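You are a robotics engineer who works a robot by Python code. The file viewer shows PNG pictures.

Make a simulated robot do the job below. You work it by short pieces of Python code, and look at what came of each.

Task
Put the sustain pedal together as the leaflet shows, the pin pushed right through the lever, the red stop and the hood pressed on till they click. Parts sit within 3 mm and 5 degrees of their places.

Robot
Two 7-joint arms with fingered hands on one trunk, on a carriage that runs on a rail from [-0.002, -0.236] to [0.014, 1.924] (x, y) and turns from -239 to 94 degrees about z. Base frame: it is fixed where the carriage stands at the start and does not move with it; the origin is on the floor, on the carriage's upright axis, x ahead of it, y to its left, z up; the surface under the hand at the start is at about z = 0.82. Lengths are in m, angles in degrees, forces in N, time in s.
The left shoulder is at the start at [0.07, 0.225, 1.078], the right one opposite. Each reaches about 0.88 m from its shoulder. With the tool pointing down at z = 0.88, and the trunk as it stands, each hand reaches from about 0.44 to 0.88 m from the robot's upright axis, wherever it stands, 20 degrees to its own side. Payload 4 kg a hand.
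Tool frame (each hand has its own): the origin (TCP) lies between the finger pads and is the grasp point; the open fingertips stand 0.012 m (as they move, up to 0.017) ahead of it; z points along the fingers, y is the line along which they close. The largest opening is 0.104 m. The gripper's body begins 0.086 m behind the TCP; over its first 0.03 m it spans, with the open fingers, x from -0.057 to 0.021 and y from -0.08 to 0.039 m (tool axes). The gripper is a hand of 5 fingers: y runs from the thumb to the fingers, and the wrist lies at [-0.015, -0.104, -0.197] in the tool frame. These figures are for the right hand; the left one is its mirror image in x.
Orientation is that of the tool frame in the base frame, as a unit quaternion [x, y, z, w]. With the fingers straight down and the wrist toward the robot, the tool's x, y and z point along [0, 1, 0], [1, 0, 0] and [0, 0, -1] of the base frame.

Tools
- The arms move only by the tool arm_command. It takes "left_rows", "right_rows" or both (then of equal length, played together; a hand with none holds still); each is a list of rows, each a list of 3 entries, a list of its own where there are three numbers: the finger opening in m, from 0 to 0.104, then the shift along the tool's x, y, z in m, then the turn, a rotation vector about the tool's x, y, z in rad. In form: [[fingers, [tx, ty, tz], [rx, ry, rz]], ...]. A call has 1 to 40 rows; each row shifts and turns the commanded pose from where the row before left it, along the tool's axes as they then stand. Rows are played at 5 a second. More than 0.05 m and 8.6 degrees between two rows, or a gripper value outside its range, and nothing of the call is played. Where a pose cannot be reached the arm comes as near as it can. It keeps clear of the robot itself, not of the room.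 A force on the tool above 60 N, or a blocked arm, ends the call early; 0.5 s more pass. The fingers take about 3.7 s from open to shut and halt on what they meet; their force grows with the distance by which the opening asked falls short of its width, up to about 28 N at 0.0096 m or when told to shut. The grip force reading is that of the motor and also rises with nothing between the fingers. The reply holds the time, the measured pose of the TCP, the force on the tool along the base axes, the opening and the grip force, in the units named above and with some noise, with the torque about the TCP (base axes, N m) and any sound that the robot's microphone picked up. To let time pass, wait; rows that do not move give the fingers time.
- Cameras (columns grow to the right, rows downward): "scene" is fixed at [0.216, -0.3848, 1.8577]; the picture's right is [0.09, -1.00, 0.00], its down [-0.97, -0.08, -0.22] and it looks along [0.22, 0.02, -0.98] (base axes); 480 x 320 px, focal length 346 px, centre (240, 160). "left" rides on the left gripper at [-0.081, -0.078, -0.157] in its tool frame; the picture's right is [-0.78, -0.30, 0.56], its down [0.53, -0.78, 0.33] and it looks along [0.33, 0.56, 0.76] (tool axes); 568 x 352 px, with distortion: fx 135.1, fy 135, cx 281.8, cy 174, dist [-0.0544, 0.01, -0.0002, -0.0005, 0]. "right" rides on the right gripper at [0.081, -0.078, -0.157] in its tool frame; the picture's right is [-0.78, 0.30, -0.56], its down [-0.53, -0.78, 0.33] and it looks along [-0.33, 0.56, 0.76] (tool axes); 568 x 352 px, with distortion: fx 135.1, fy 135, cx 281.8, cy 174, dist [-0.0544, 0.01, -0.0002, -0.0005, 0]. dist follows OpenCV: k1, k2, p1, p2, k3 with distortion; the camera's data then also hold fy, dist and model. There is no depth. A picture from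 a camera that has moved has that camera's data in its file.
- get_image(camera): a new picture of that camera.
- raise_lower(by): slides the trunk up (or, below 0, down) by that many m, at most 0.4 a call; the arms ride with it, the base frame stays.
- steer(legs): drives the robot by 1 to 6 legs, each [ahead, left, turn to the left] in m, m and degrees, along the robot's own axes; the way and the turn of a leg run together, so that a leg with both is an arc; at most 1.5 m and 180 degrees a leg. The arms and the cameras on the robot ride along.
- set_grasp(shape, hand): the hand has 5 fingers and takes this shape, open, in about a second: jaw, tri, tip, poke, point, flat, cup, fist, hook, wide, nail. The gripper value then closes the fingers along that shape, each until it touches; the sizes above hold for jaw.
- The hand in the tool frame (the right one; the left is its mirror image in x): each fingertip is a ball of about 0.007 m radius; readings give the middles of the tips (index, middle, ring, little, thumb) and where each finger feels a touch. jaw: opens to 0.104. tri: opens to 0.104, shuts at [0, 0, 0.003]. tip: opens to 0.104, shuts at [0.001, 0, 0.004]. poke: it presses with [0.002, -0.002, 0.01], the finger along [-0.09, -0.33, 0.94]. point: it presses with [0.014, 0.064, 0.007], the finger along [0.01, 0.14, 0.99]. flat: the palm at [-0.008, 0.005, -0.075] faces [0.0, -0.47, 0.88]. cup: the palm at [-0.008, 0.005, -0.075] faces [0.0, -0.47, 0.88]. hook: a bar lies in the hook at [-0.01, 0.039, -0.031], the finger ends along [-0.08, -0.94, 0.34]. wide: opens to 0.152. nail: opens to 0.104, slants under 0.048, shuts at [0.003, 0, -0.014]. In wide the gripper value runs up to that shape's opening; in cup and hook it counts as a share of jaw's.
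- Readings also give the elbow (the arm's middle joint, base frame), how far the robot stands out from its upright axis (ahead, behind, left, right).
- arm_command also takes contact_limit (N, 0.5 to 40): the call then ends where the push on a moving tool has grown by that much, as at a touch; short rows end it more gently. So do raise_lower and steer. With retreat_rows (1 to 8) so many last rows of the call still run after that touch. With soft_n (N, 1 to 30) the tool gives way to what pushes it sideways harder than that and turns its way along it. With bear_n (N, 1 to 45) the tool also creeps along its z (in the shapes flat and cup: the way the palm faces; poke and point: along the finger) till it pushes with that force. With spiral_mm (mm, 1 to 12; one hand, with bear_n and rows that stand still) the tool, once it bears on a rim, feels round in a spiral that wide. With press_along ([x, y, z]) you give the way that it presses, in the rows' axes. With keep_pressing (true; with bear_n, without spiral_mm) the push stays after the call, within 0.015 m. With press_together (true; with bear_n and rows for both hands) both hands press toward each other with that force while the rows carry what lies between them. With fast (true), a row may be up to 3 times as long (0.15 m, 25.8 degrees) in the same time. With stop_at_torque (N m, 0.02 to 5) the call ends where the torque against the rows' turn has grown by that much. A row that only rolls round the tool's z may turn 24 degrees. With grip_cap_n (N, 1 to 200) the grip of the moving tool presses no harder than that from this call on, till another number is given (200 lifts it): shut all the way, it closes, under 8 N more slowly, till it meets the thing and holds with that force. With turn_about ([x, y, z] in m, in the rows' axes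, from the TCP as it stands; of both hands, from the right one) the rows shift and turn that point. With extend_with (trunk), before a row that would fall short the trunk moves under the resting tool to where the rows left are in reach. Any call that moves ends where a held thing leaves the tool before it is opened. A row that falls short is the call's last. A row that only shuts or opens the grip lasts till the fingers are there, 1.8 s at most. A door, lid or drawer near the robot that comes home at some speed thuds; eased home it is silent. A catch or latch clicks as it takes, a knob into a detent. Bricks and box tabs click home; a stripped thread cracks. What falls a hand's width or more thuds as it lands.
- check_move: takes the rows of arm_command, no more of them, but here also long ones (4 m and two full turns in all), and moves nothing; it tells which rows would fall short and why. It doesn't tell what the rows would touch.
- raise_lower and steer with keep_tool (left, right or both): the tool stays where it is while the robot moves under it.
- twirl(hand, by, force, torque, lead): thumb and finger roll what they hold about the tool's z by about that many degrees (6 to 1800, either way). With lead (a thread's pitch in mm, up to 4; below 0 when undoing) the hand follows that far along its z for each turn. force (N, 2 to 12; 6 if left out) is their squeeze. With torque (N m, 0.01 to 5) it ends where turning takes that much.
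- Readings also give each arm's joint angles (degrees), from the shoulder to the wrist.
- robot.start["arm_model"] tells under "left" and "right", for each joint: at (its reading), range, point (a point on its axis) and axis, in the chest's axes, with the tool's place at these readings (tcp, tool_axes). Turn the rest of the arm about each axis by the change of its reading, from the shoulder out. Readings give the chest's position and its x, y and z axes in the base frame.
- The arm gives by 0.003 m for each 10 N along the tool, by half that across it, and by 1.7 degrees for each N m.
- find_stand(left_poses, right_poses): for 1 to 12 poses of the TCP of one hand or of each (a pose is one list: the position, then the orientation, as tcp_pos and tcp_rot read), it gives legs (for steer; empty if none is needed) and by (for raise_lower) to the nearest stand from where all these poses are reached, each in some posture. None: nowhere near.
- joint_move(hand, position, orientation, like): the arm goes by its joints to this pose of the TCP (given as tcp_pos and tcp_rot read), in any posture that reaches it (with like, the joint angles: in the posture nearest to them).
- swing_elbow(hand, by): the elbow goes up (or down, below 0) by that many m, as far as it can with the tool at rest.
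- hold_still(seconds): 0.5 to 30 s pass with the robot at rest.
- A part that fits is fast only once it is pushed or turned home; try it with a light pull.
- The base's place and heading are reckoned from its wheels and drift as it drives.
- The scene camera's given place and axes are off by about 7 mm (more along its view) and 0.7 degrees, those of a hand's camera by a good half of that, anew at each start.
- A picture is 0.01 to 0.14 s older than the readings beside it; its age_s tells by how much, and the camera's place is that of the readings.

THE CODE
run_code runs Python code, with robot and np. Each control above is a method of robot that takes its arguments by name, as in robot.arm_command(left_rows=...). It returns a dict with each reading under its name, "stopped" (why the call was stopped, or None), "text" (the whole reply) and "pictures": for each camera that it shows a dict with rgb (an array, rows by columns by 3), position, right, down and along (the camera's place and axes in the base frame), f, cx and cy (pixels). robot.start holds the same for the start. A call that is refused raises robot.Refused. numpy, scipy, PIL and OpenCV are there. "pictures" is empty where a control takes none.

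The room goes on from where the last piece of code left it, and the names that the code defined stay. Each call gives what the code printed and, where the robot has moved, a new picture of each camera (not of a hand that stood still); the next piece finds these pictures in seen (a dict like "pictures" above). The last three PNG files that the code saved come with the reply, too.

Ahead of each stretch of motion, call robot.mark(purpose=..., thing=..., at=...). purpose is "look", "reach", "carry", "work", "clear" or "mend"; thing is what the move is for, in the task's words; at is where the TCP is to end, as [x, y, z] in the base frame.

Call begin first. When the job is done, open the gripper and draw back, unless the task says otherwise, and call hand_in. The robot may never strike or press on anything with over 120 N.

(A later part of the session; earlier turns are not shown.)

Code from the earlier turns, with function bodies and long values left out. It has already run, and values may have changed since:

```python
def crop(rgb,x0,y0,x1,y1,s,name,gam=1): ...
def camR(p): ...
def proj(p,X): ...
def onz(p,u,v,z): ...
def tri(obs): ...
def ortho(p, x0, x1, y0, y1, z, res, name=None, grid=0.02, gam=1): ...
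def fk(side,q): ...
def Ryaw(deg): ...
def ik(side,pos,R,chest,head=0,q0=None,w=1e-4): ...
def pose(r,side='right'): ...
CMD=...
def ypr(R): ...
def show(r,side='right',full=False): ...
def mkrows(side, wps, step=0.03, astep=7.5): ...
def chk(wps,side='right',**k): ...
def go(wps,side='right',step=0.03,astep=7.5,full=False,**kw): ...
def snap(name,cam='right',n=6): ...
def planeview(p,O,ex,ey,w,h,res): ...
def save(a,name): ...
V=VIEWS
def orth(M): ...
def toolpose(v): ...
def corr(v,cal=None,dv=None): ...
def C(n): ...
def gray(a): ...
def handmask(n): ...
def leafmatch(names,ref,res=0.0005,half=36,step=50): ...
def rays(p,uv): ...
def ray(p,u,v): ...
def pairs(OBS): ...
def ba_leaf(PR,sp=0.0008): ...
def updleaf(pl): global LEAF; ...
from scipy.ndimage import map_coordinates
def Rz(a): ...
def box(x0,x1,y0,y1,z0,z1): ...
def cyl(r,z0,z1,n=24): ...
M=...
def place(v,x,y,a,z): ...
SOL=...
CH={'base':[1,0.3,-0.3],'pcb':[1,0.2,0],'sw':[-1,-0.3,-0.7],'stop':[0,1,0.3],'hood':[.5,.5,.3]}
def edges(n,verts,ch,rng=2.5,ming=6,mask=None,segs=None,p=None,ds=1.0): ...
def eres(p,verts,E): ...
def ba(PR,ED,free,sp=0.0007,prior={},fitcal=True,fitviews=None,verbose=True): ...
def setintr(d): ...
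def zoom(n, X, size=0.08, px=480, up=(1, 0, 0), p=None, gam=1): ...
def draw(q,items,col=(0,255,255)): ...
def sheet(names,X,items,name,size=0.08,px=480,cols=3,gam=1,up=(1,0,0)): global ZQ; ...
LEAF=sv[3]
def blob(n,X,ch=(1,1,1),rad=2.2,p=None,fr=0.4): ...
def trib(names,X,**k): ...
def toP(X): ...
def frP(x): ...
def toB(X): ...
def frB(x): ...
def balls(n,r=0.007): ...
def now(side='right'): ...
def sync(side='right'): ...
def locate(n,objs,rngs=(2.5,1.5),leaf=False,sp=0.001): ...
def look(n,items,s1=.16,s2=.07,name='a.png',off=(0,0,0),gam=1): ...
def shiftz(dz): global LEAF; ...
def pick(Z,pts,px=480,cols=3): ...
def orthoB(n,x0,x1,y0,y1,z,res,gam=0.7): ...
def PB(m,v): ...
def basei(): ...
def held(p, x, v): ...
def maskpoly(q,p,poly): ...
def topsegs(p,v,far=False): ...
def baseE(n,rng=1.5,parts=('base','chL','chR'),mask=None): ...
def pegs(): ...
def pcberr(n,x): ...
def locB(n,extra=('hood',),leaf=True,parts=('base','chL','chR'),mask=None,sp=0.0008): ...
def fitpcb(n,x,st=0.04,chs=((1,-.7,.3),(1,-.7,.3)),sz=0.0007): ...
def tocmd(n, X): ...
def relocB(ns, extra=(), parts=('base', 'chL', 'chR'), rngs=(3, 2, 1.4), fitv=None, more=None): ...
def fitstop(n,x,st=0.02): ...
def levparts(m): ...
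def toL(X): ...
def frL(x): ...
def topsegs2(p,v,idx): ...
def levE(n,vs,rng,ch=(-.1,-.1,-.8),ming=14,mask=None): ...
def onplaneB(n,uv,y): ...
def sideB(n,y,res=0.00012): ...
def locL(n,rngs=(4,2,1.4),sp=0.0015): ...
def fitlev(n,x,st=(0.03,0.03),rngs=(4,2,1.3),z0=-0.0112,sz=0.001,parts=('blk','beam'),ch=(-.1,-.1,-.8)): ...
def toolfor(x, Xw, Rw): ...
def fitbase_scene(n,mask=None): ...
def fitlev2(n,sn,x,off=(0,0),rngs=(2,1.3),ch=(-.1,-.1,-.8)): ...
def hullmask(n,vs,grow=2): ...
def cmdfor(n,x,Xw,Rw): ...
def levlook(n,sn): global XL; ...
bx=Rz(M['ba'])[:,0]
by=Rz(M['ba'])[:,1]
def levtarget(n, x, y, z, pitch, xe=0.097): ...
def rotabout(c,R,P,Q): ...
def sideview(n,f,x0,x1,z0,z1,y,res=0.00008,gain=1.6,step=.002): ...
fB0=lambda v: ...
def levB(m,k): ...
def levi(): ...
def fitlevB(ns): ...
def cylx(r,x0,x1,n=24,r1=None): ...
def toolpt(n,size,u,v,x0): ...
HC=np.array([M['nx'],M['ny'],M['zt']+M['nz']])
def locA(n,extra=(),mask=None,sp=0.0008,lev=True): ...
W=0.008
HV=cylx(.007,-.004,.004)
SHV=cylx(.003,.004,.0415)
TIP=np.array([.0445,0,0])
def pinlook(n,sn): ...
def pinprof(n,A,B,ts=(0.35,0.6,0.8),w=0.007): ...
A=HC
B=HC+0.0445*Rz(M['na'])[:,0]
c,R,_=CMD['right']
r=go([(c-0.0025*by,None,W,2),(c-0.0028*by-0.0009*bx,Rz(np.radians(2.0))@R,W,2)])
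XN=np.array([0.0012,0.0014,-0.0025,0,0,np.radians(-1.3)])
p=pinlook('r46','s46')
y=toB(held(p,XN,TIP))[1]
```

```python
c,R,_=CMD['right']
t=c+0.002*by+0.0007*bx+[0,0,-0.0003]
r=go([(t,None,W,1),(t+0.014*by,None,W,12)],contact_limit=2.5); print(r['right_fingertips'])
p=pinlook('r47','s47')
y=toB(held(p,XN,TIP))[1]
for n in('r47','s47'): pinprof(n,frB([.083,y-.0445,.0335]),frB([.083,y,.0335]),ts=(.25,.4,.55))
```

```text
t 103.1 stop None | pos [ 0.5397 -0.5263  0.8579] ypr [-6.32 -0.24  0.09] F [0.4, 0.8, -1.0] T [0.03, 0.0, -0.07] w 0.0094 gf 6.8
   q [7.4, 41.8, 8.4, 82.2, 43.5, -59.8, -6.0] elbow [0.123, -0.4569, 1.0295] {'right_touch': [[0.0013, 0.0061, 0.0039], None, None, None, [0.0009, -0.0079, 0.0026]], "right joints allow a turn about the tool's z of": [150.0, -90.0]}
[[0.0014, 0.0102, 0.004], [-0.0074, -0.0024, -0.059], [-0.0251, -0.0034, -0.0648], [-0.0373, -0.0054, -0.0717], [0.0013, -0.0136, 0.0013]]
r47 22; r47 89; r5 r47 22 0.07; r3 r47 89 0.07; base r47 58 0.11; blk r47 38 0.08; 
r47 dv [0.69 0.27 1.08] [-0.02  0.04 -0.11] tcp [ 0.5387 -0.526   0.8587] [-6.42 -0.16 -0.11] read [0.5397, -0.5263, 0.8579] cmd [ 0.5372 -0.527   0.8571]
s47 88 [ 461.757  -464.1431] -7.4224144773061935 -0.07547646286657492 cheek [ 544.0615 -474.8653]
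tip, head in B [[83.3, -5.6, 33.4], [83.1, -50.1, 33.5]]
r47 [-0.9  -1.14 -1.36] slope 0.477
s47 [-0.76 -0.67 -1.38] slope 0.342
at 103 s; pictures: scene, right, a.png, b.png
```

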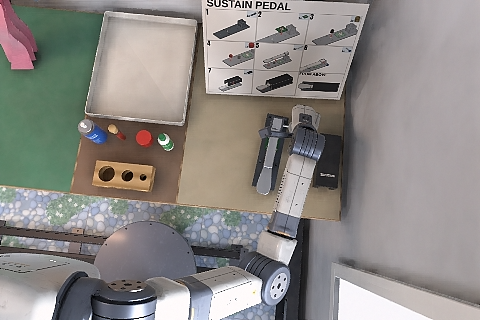

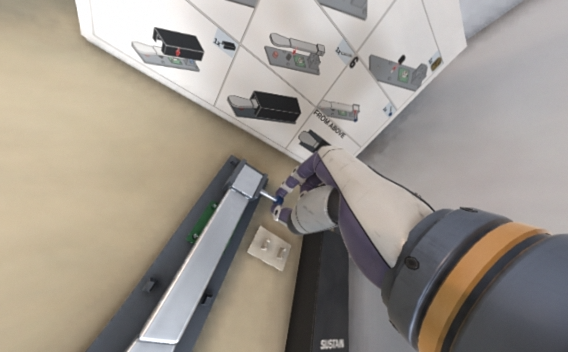

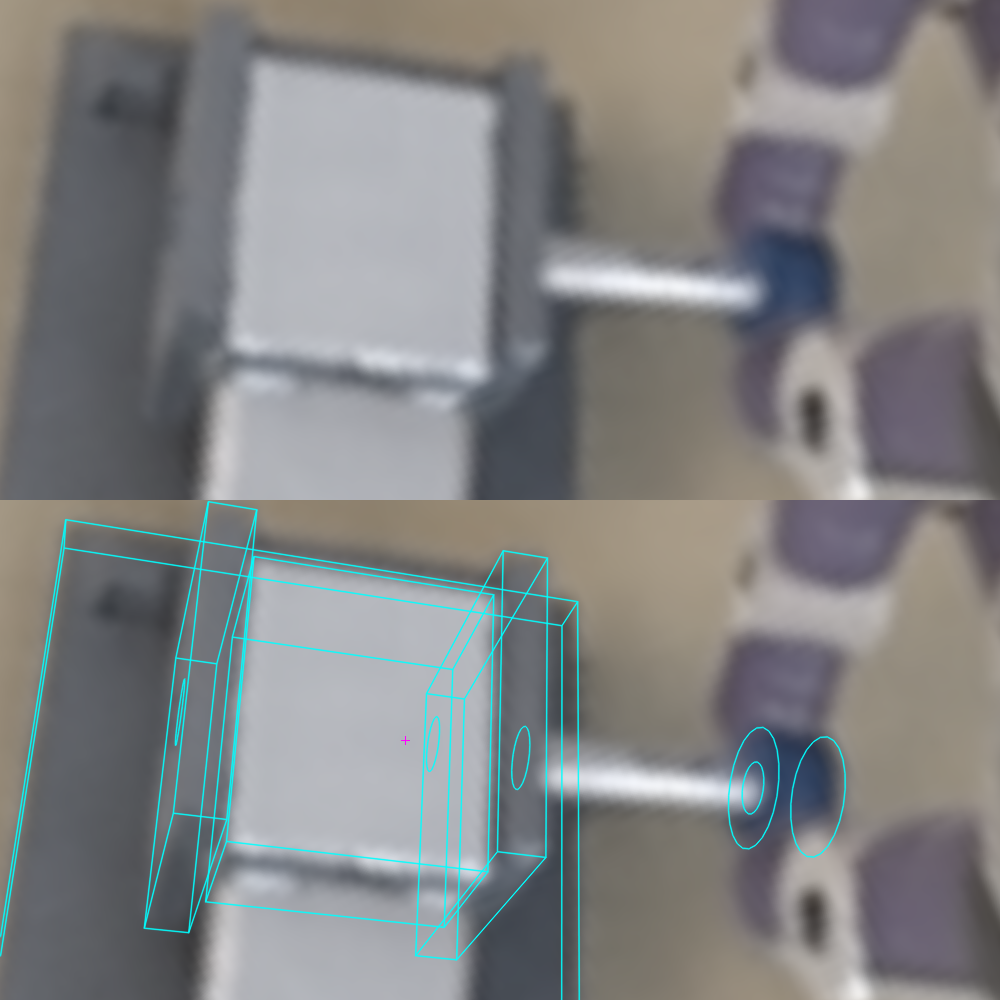

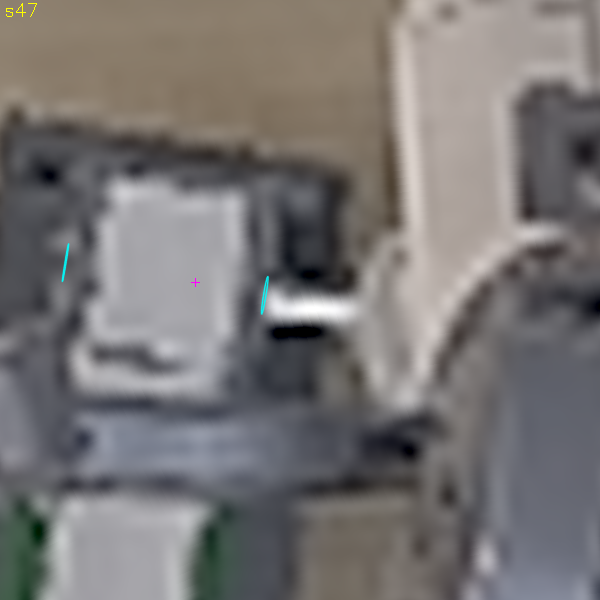

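```python
c,R,_=CMD['right']
r=go([(c+0.017*by-0.0002*bx,None,W,7),(c+0.028*by-0.0002*bx,None,W,10)],contact_limit=3); print(r['right_fingertips'])
p=pinlook('r48','s48')
```

```text
t 107.0 stop stopped in row 17 (right hand): the force on the tool changed by as much as was asked; the commanded pose now lies on the row's line, as far along as the tool got | pos [ 0.5415 -0.5025  0.8574] ypr [-6.32 -0.31  0.18] F [-0.1, -1.3, -0.5] T [0.02, 0.01, -0.03] w 0.0079 gf 4.5
   q [7.2, 40.3, 7.1, 85.4, 40.4, -61.0, -2.4] elbow [0.1186, -0.4463, 1.0252] {'right_touch': [[0.0032, 0.0074, 0.0022], None, None, None, [0.0013, -0.0079, 0.003]], "right joints allow a turn about the tool's z of": [160.0, -100.0], 'stopped in row 17 (right hand)': "the force on the tool changed by as much as was asked; the commanded pose now lies on the row's line, as far along as the tool got"}
[[0.0012, 0.0105, 0.0043], [-0.0081, -0.0032, -0.056], [-0.0259, -0.0048, -0.0638], [-0.0371, -0.0058, -0.0686], [0.0007, -0.0141, 0.0029]]
r48 13; r48 93; r5 r48 13 0.06; r3 r48 93 0.07; base r48 18 0.1; blk r48 13 0.07; 
r48 dv [ 0.73 -0.88  0.72] [-0.08 -0.12 -0.  ] tcp [ 0.5426 -0.5019  0.8584] [-6.31 -0.39  0.05] read [0.5415, -0.5025, 0.8574] cmd [ 0.5415 -0.5025  0.8574]
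s48 70 [ 462.1031 -463.5858] -7.221791312211372 -0.1821988015959396 cheek [ 544.4446 -474.0198]
tip, head in B [[84.0, 18.8, 33.2], [83.9, -25.7, 33.2]]
at 107 s; pictures: scene, right, a.png, b.png
```

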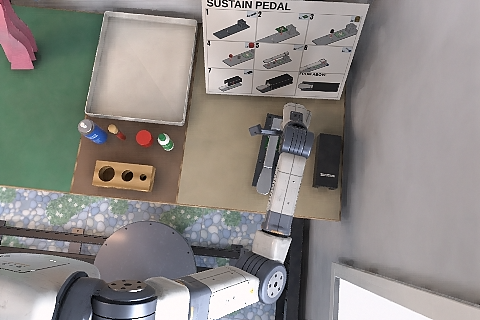

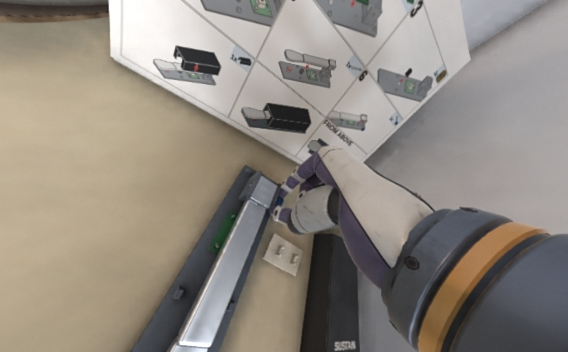

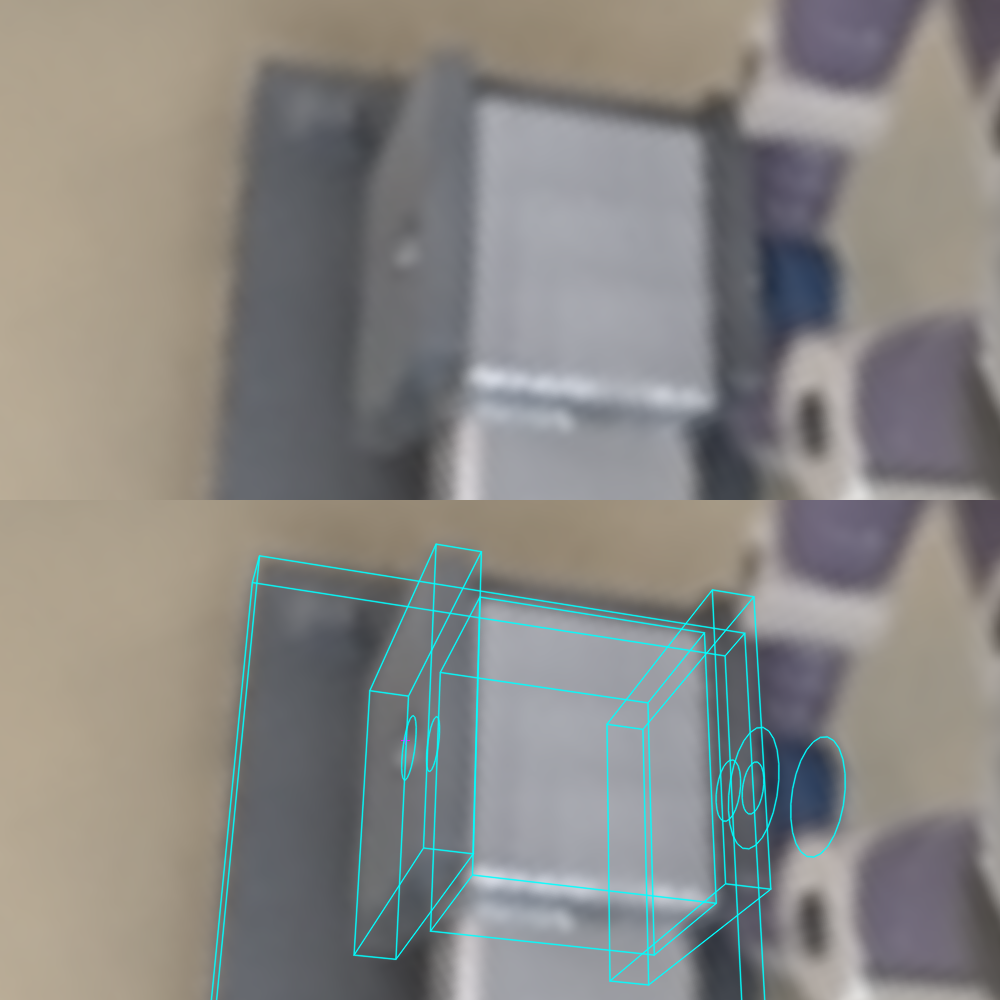

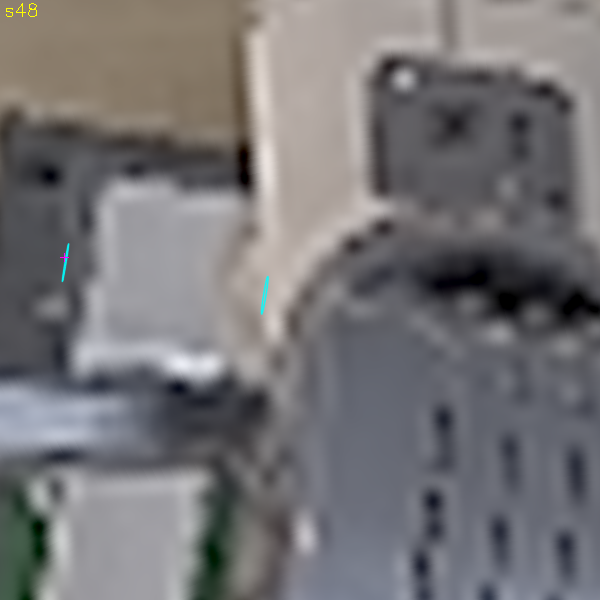

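```python
c,R,_=CMD['right']; c=c.copy()
r=go([(c-0.0005*by,None,0.02,1),(None,None,0.02,1)]); print(r['right_fingertips'])
iy=r['right_fingertips'][0][1]+0.0014
t=c-0.0125*by-iy*bx+[0,0,0.0012]
r=go([(c-0.0125*by,None,0.02,2),(t,None,0.02,2)])
snap('r49a')
r=go([(t+0.008*by,None,0.02,10)],contact_limit=2.5); print(r['right_fingertips'])
snap('r49'); snap('s49','scene'); fitbase_scene('s49')
SOL['headB']=lambda m:PB(m,HV@Rz(np.pi/2).T+[.083,-.0225,.0335]); SOL['shaftB']=lambda m:PB(m,SHV@Rz(np.pi/2).T+[.083,-.0225,.0335])
ims=[]
for n in('r49a','r49'):
    p=locA(n); print(toB(p['tcp']+p['Rt']@V[n]['read']['right_fingertips'][0])*1000); q=zoom(n,frB([.083,-.005,.035]),.09,700,up=p['Rt'][:,1],gam=.7)
    ims.append(np.concatenate([draw(q,[]),draw(q,[SOL['headB'](M),SOL['shaftB'](M),SOL['blk'](M)]+basei())],1)[100:600])
save(np.concatenate(ims,0),'a.png')
```

```text
t 108.5 stop None | pos [ 0.5415 -0.5031  0.8582] ypr [-6.32 -0.31  0.18] F [-0.5, -0.8, -0.4] T [0.02, -0.03, 0.0] w 0.018 gf 0.1
   q [7.0, 40.3, 7.2, 85.6, 40.5, -61.0, -2.4] elbow [0.1229, -0.4481, 1.0251] {"right joints allow a turn about the tool's z of": [160.0, -100.0]}
[[0.0011, 0.0179, 0.005], [-0.0081, -0.0032, -0.056], [-0.0259, -0.0048, -0.0638], [-0.0371, -0.0058, -0.0686], [-0.0002, -0.0187, 0.0034]]
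t 109.8 stop None | pos [ 0.5193 -0.5116  0.859 ] ypr [-6.32 -0.31  0.18] F [-0.2, 0.6, -0.1] T [0.0, 0.01, 0.01] w 0.0217 gf 0.1
   q [2.3, 41.6, 10.3, 88.5, 42.4, -60.7, -2.8] elbow [0.099, -0.4532, 1.0273] {"right joints allow a turn about the tool's z of": [180.0, -110.0]}
t 112.5 stop stopped in row 10 (right hand): the force on the tool changed by as much as was asked; the commanded pose now lies on the row's line, as far along as the tool got | pos [ 0.5216 -0.5052  0.8582] ypr [-6.32 -0.31  0.18] F [1.0, -3.5, 0.1] T [-0.01, -0.02, -0.04] w 0.0187 gf 0.1
   q [2.6, 41.2, 9.8, 88.8, 41.6, -60.9, -2.0] elbow [0.1034, -0.4525, 1.0225] {'right_touch': [[0.0061, 0.0193, 0.0001], None, None, None, None], "right joints allow a turn about the tool's z of": [180.0, -110.0], 'stopped in row 10 (right hand)': "the force on the tool changed by as much as was asked; the commanded pose now lies on the row's line, as far along as the tool got"}
[[0.0, 0.0167, 0.0047], [-0.0091, -0.0043, -0.0477], [-0.0253, -0.0067, -0.0563], [-0.0353, -0.008, -0.0626], [0.0005, -0.0182, 0.0032]]
s49 71 [ 461.5345 -464.0959] -7.295602156539527 -0.005897425829763955 cheek [ 543.8625 -474.6359]
r49a 22; r49a 97; r5 r49a 22 0.08; r3 r49a 97 0.06; base r49a 21 0.06; blk r49a 24 0.09; 
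r49a dv [ 0.39 -0.89  0.74] [ 0.03 -0.11 -0.03] tcp [ 0.5203 -0.5107  0.8601] [-6.3  -0.43  0.02] read [0.5193, -0.5116, 0.859] cmd [ 0.5207 -0.5124  0.8586]
[ 81.05   -37.4211  34.0303]
r49 20; r49 98; r5 r49 20 0.08; r3 r49 98 0.06; base r49 18 0.08; blk r49 21 0.1; 
r49 dv [0.99 0.43 0.5 ] [-0.01 -0.14 -0.03] tcp [ 0.5223 -0.5059  0.8588] [-6.32 -0.43  0.07] read [0.5216, -0.5052, 0.8582] cmd [ 0.5216 -0.5052  0.8582]
[ 82.3775 -33.1797  31.534 ]
at 113 s; pictures: scene, right, a.png
```

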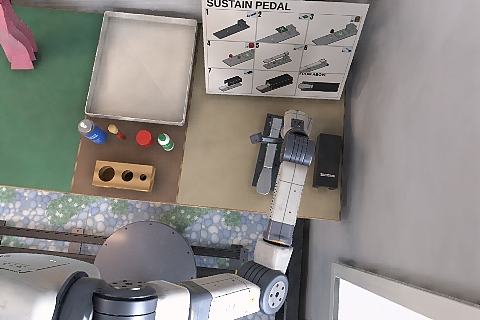

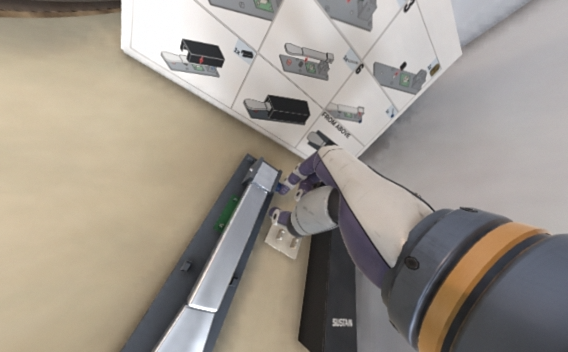

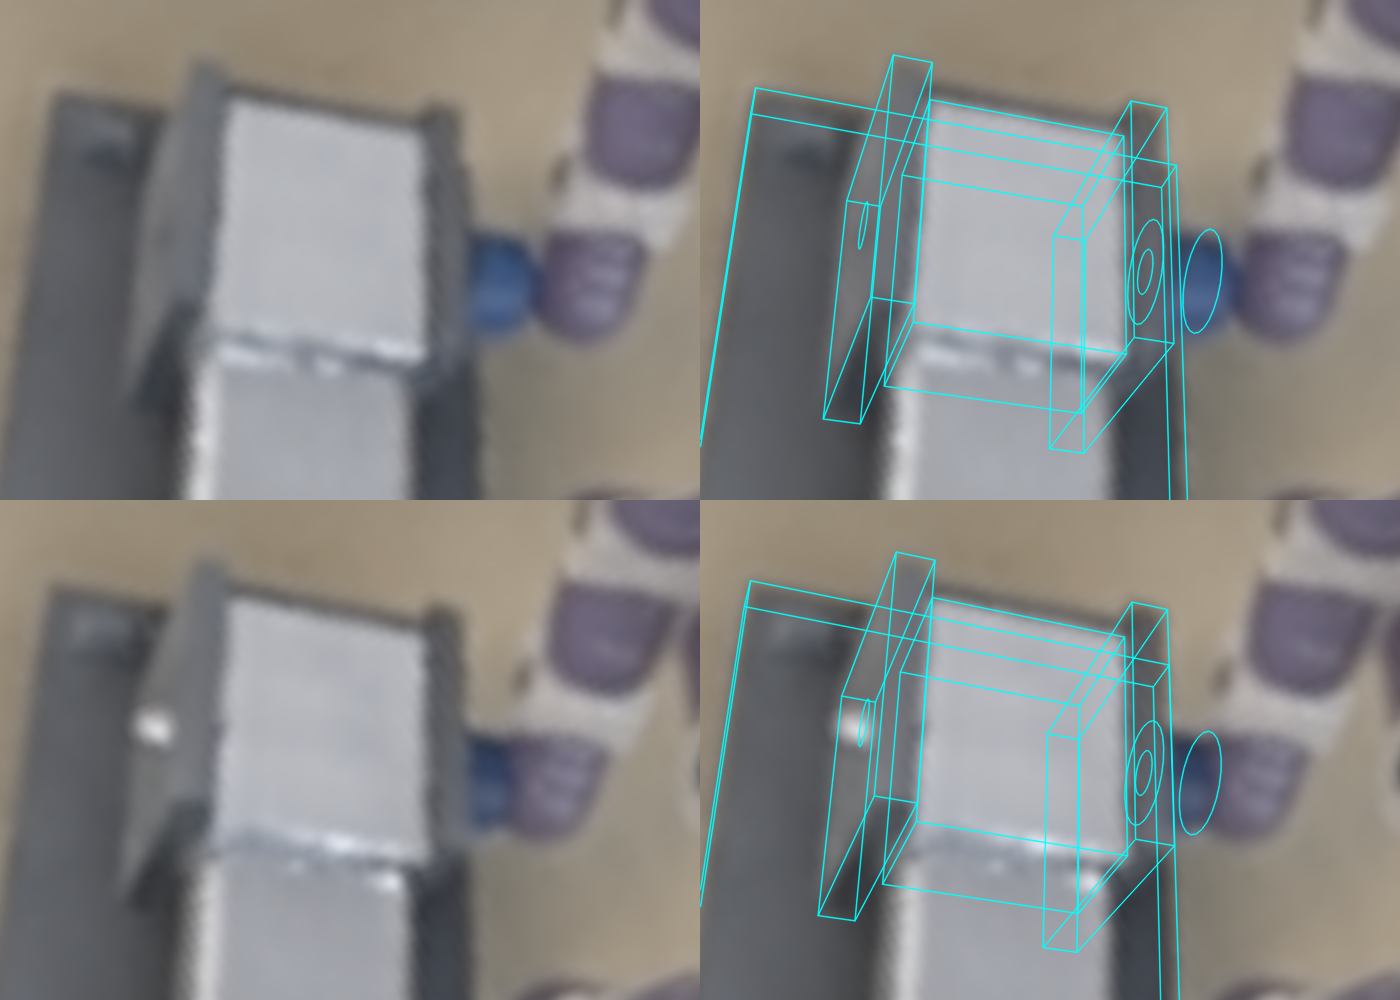

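```python
Z=sheet(['r0','r1','r9','r30','s0','r12'],[0.17,-0.70,0.80],[],'a.png',size=0.3,gam=1,up=(0,0,1))
Z2=sheet(['r0','r1','s0','r26','r14','r22'],[0.25,-0.70,0.1],[],'b.png',size=0.6,gam=.6)
Z3=sheet(['r5','r9','r13','r3','s0','l1'],[0.66,-0.70,0.84],[],'c.png',size=0.25,gam=.8)
```

```text
at 113 s; pictures: a.png, b.png, c.png
```

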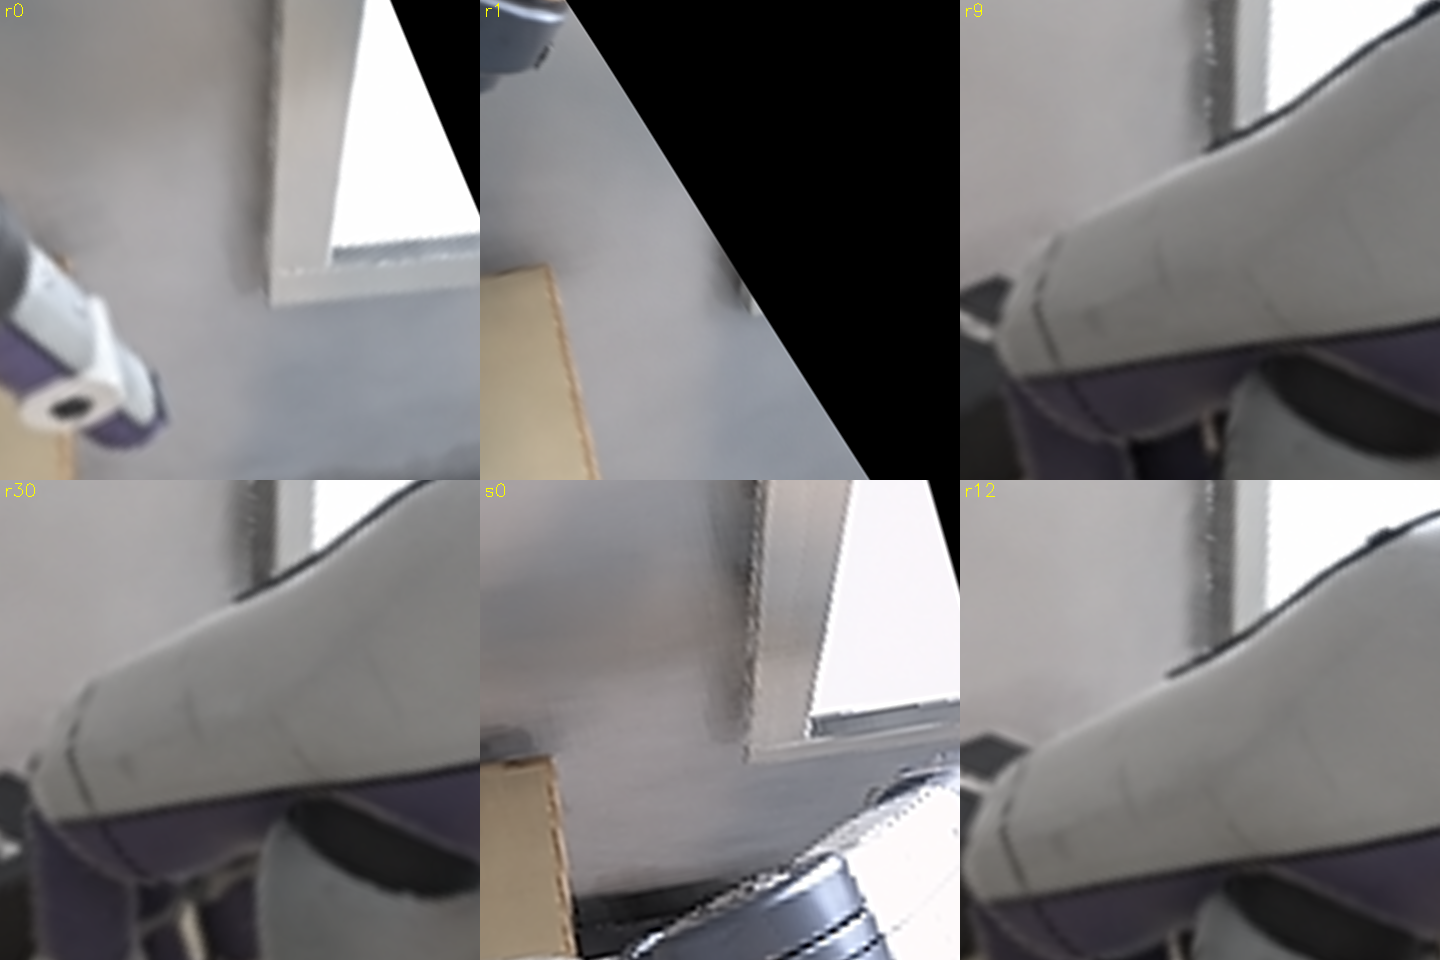

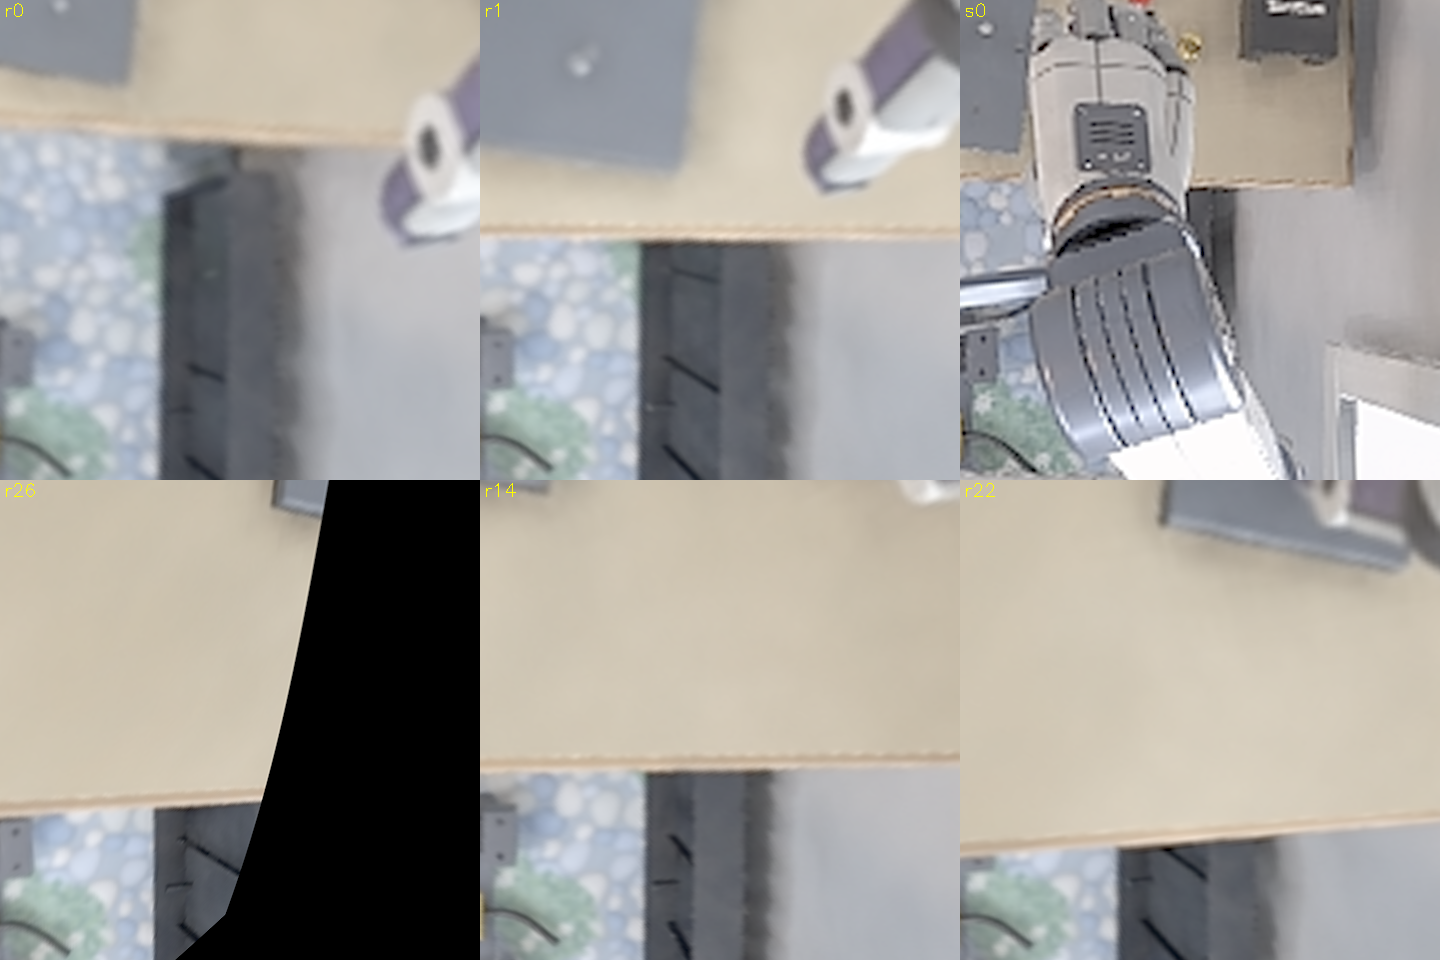

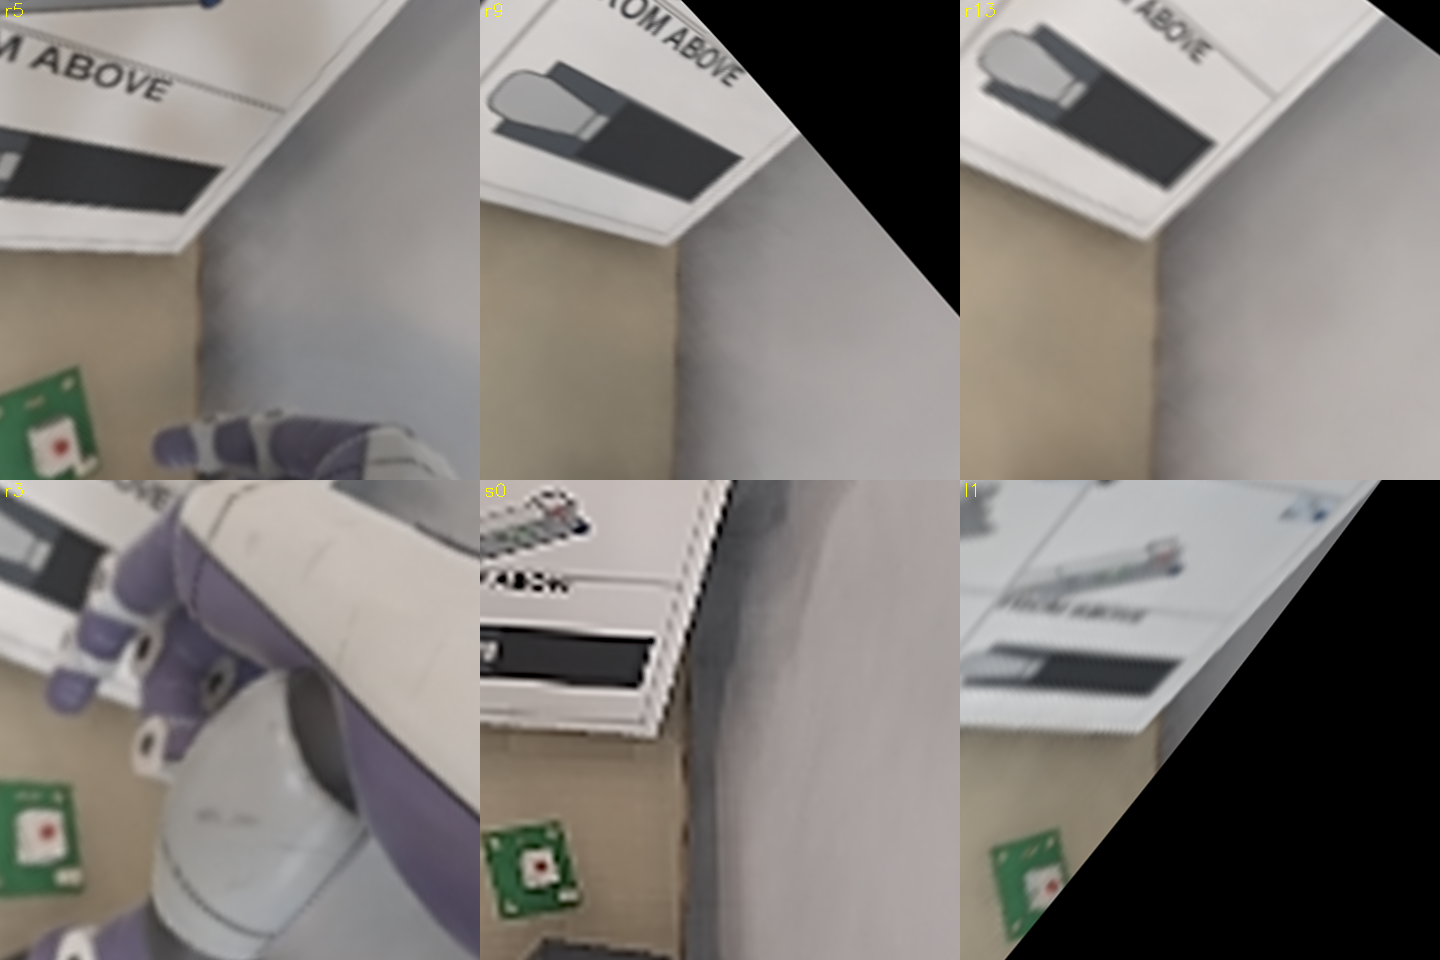

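```python
print('frame corner',pick(Z,[(271,305),(752,313),(748,760)]))
print('table corner',pick(Z,[(70,258),(551,266),(555,758)]))
def zr(Z,u,v): q=Z[int(v//480)*3+int(u//480)]; return q['position'],rays(q,np.array([u%480,v%480],float))
def vline(pts):
    A=[];b=[]
    for u,v in pts:
        o,d=zr(Z,u,v); n=np.array([-d[1],d[0]]); n/=np.linalg.norm(n); A.append(n); b.append(n@o[:2])
    return np.linalg.lstsq(np.array(A),np.array(b),rcond=None)[0]
f=vline([(278,100),(1236,60),(277,520),(1235,540),(760,600)]); print('frame front edge',f)
for u,v in((1205,60),(246,520),(1203,540)):
    o,d=zr(Z,u,v); print('frame meets wall',o+d*(f[0]-o[0])/d[0])
O,ex,ey=LEAF
save(planeview(C('r7'),O+ex*0.27-ey*0.01,ex,ey,0.17,0.09,0.00012),'a.png')
save(planeview(C('r35'),O+ex*0.13-ey*0.01,ex,ey,0.17,0.11,0.00012)**0.7*255**0.3,'b.png')
sheet(['r1','r14','r39','r9','r30','s48'],[M['hx'],M['hy'],0.84],[],'c.png',size=0.22,gam=.55);
```

```text
frame corner (array([ 0.1517, -0.6867,  0.7432]), np.float64(2.0))
table corner (array([ 0.2734, -0.6842,  0.8191]), np.float64(1.4))
frame front edge [ 0.1519 -0.6872]
frame meets wall [ 0.1519 -0.7089  0.9081]
frame meets wall [ 0.1519 -0.71    0.9199]
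frame meets wall [ 0.1519 -0.7107  0.9078]
code75:15: RuntimeWarning: invalid value encountered in power
  save(planeview(C('r35'),O+ex*0.13-ey*0.01,ex,ey,0.17,0.11,0.00012)**0.7*255**0.3,'b.png')
code11:7: RuntimeWarning: invalid value encountered in cast
  def save(a,name): Image.fromarray(np.clip(a,0,255).astype(np.uint8)).save(name)
at 113 s; pictures: a.png, b.png, c.png
```

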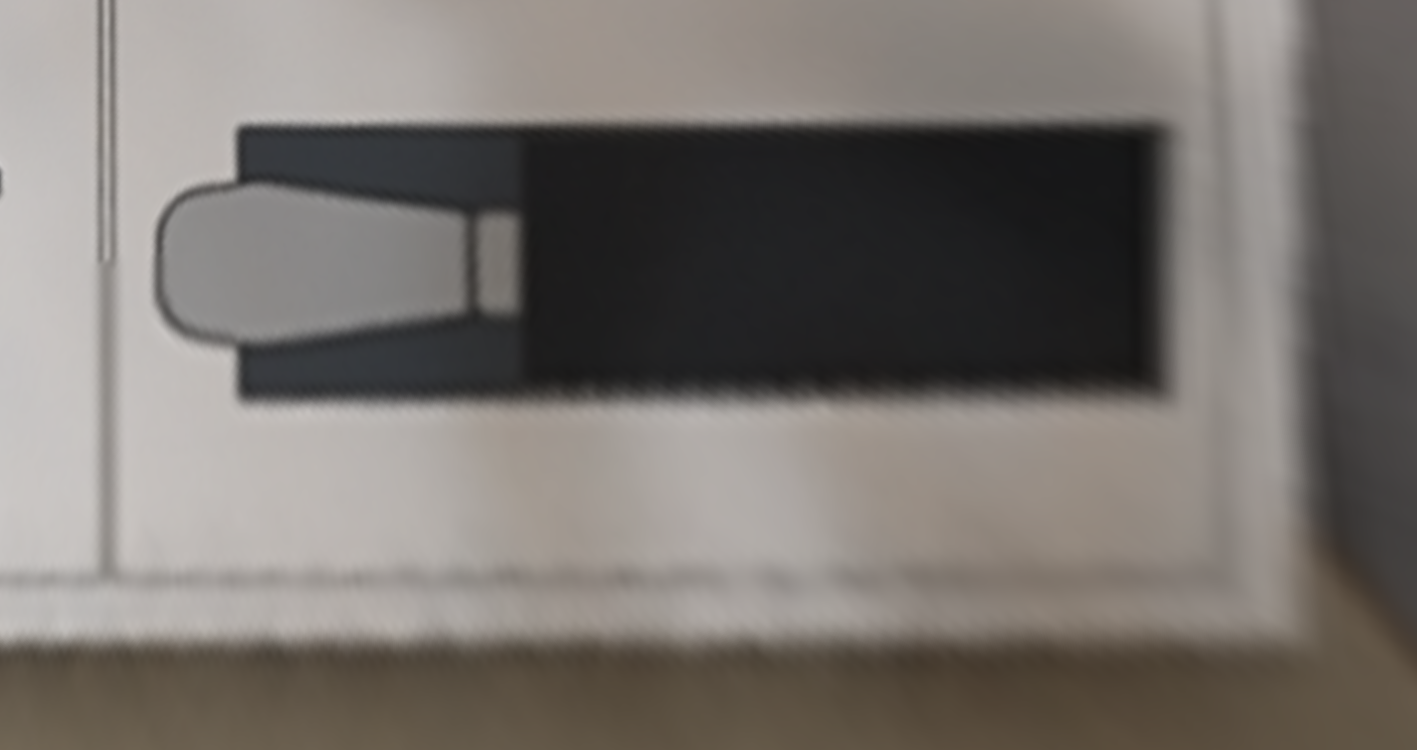

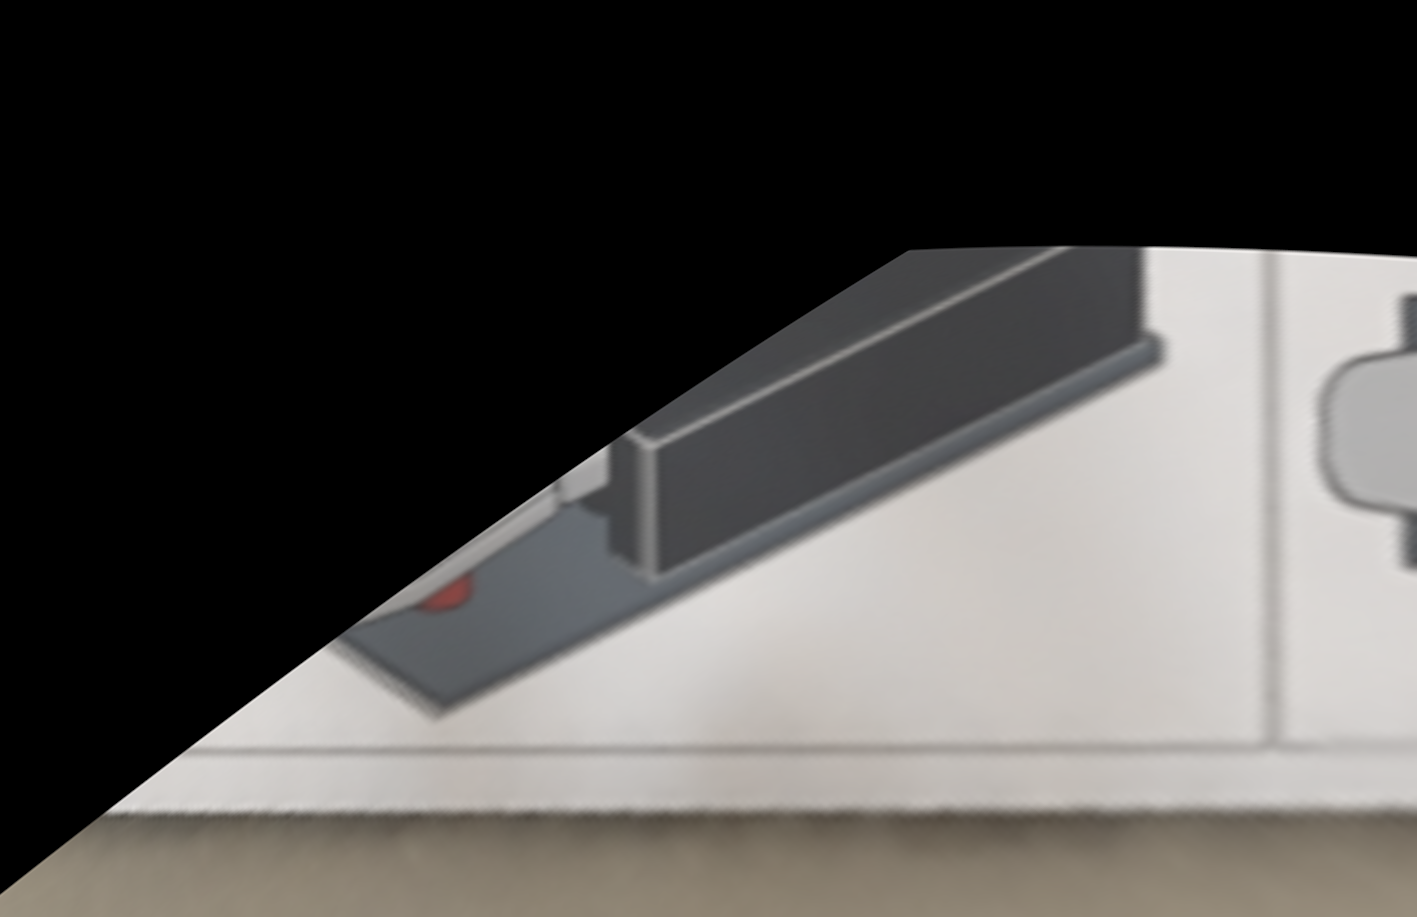

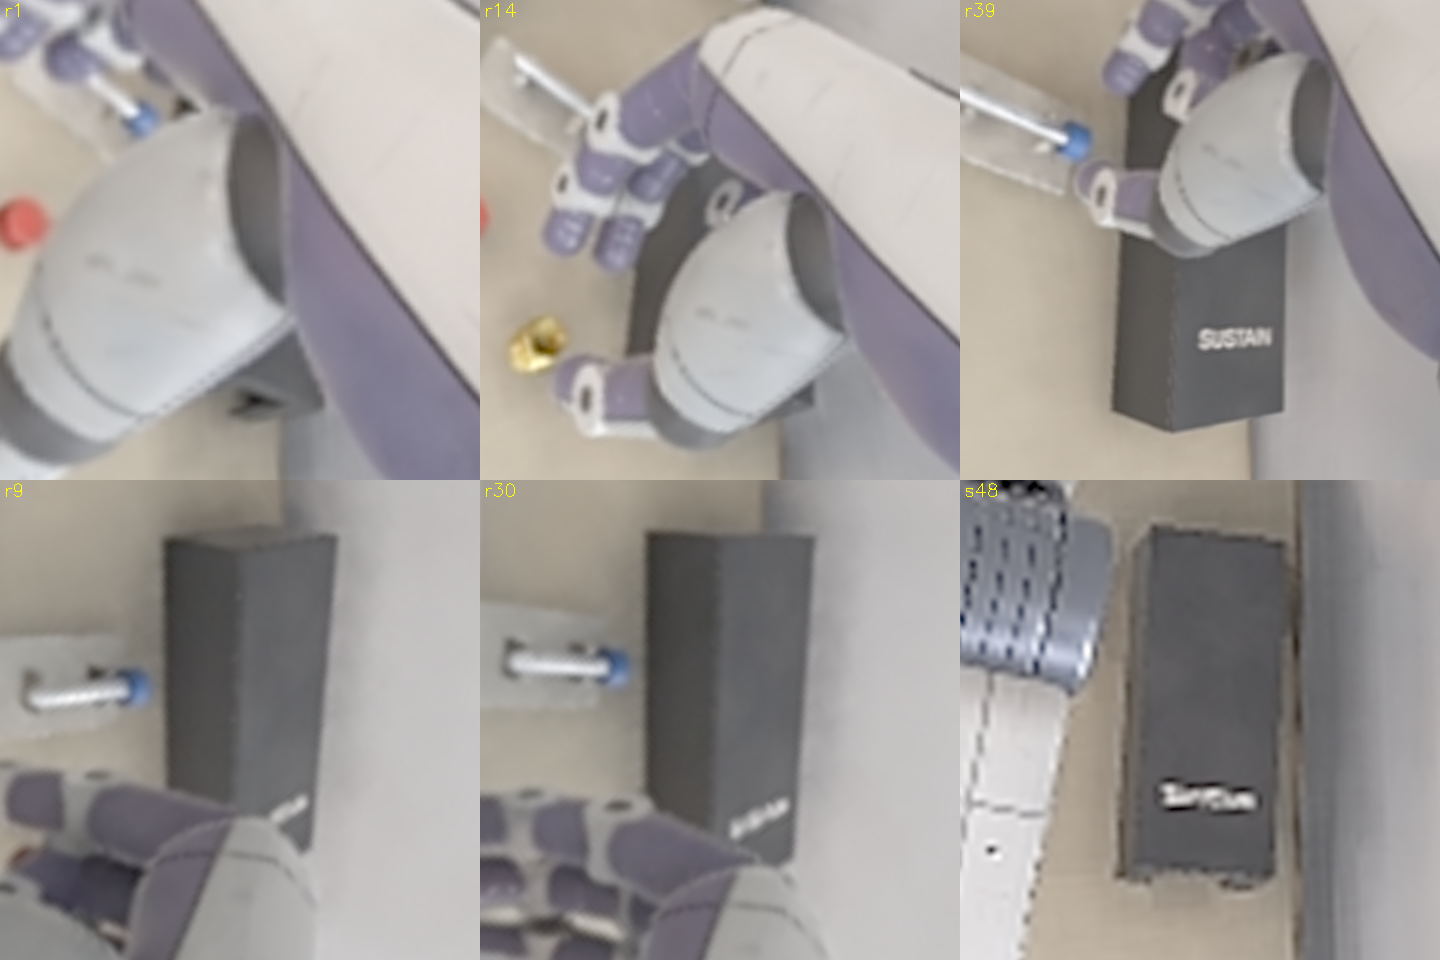

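```python
M.update(hx=0.445,hL=0.158)
for rng in(3,2,1.3):
    E={('hood',n):edges(n,SOL['hood'](M),CH['hood'],rng,mask=handmask(n),ming=25) for n in('r2','r3','r4','r5','r9','r10','r12','r30','r36','r39','r40','r43','r46','r49','s0','s26')}
    ba({},E,['hx','hy','ha','hL','hW','hH'],fitcal=False,fitviews=[],verbose=rng<2)
sheet(['r2','r43','r39','r9','r30','s48'],[M['hx'],M['hy'],0.84],[SOL['hood'](M)],'c.png',size=0.22,gam=.55)
Msv=dict(M); M.update(bx=.46166,by=-.4648,ba=np.radians(-7.16))
a=[orthoB(n,-.05,-.02,-.037,.037,0.0135,0.00016,gam=.6) for n in('r2','r3','r13','r19')]+[orthoB(n,.095,.125,-.037,.037,0.0135,0.00016,gam=.55) for n in('r3','r4','r5','r12')]
M.update(Msv)
b=[orthoB(n,-.05,-.02,-.037,.037,0.0135,0.00016,gam=.6) for n in('r38','r40','r43','r48')]+[orthoB(n,.095,.125,-.037,.037,0.0135,0.00016,gam=.55) for n in('r33','r35','r36','r48')]
a=[x[:,:187] for x in a];b=[x[:,:187] for x in b]
save(np.concatenate([np.concatenate(a,1),np.concatenate(b,1)]),'a.png')
```

```text
hood r2 43 0.07; hood r3 40 0.11; hood r4 78 0.28; hood r5 32 0.09; hood r9 62 0.05; hood r10 68 0.06; hood r12 66 0.04; hood r30 76 0.11; hood r36 74 0.07; hood r39 63 0.12; hood r40 66 0.49; hood r43 46 0.4; hood r46 45 0.39; hood r49 43 0.15; hood s0 74 0.19; hood s26 76 0.19; 
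cost 326.33133522271635
{'hx': 444.69, 'hy': -632.92, 'ha': -2.8, 'hL': 158.3, 'hW': 63.53, 'hH': 42.2}
at 113 s; pictures: c.png, a.png
```

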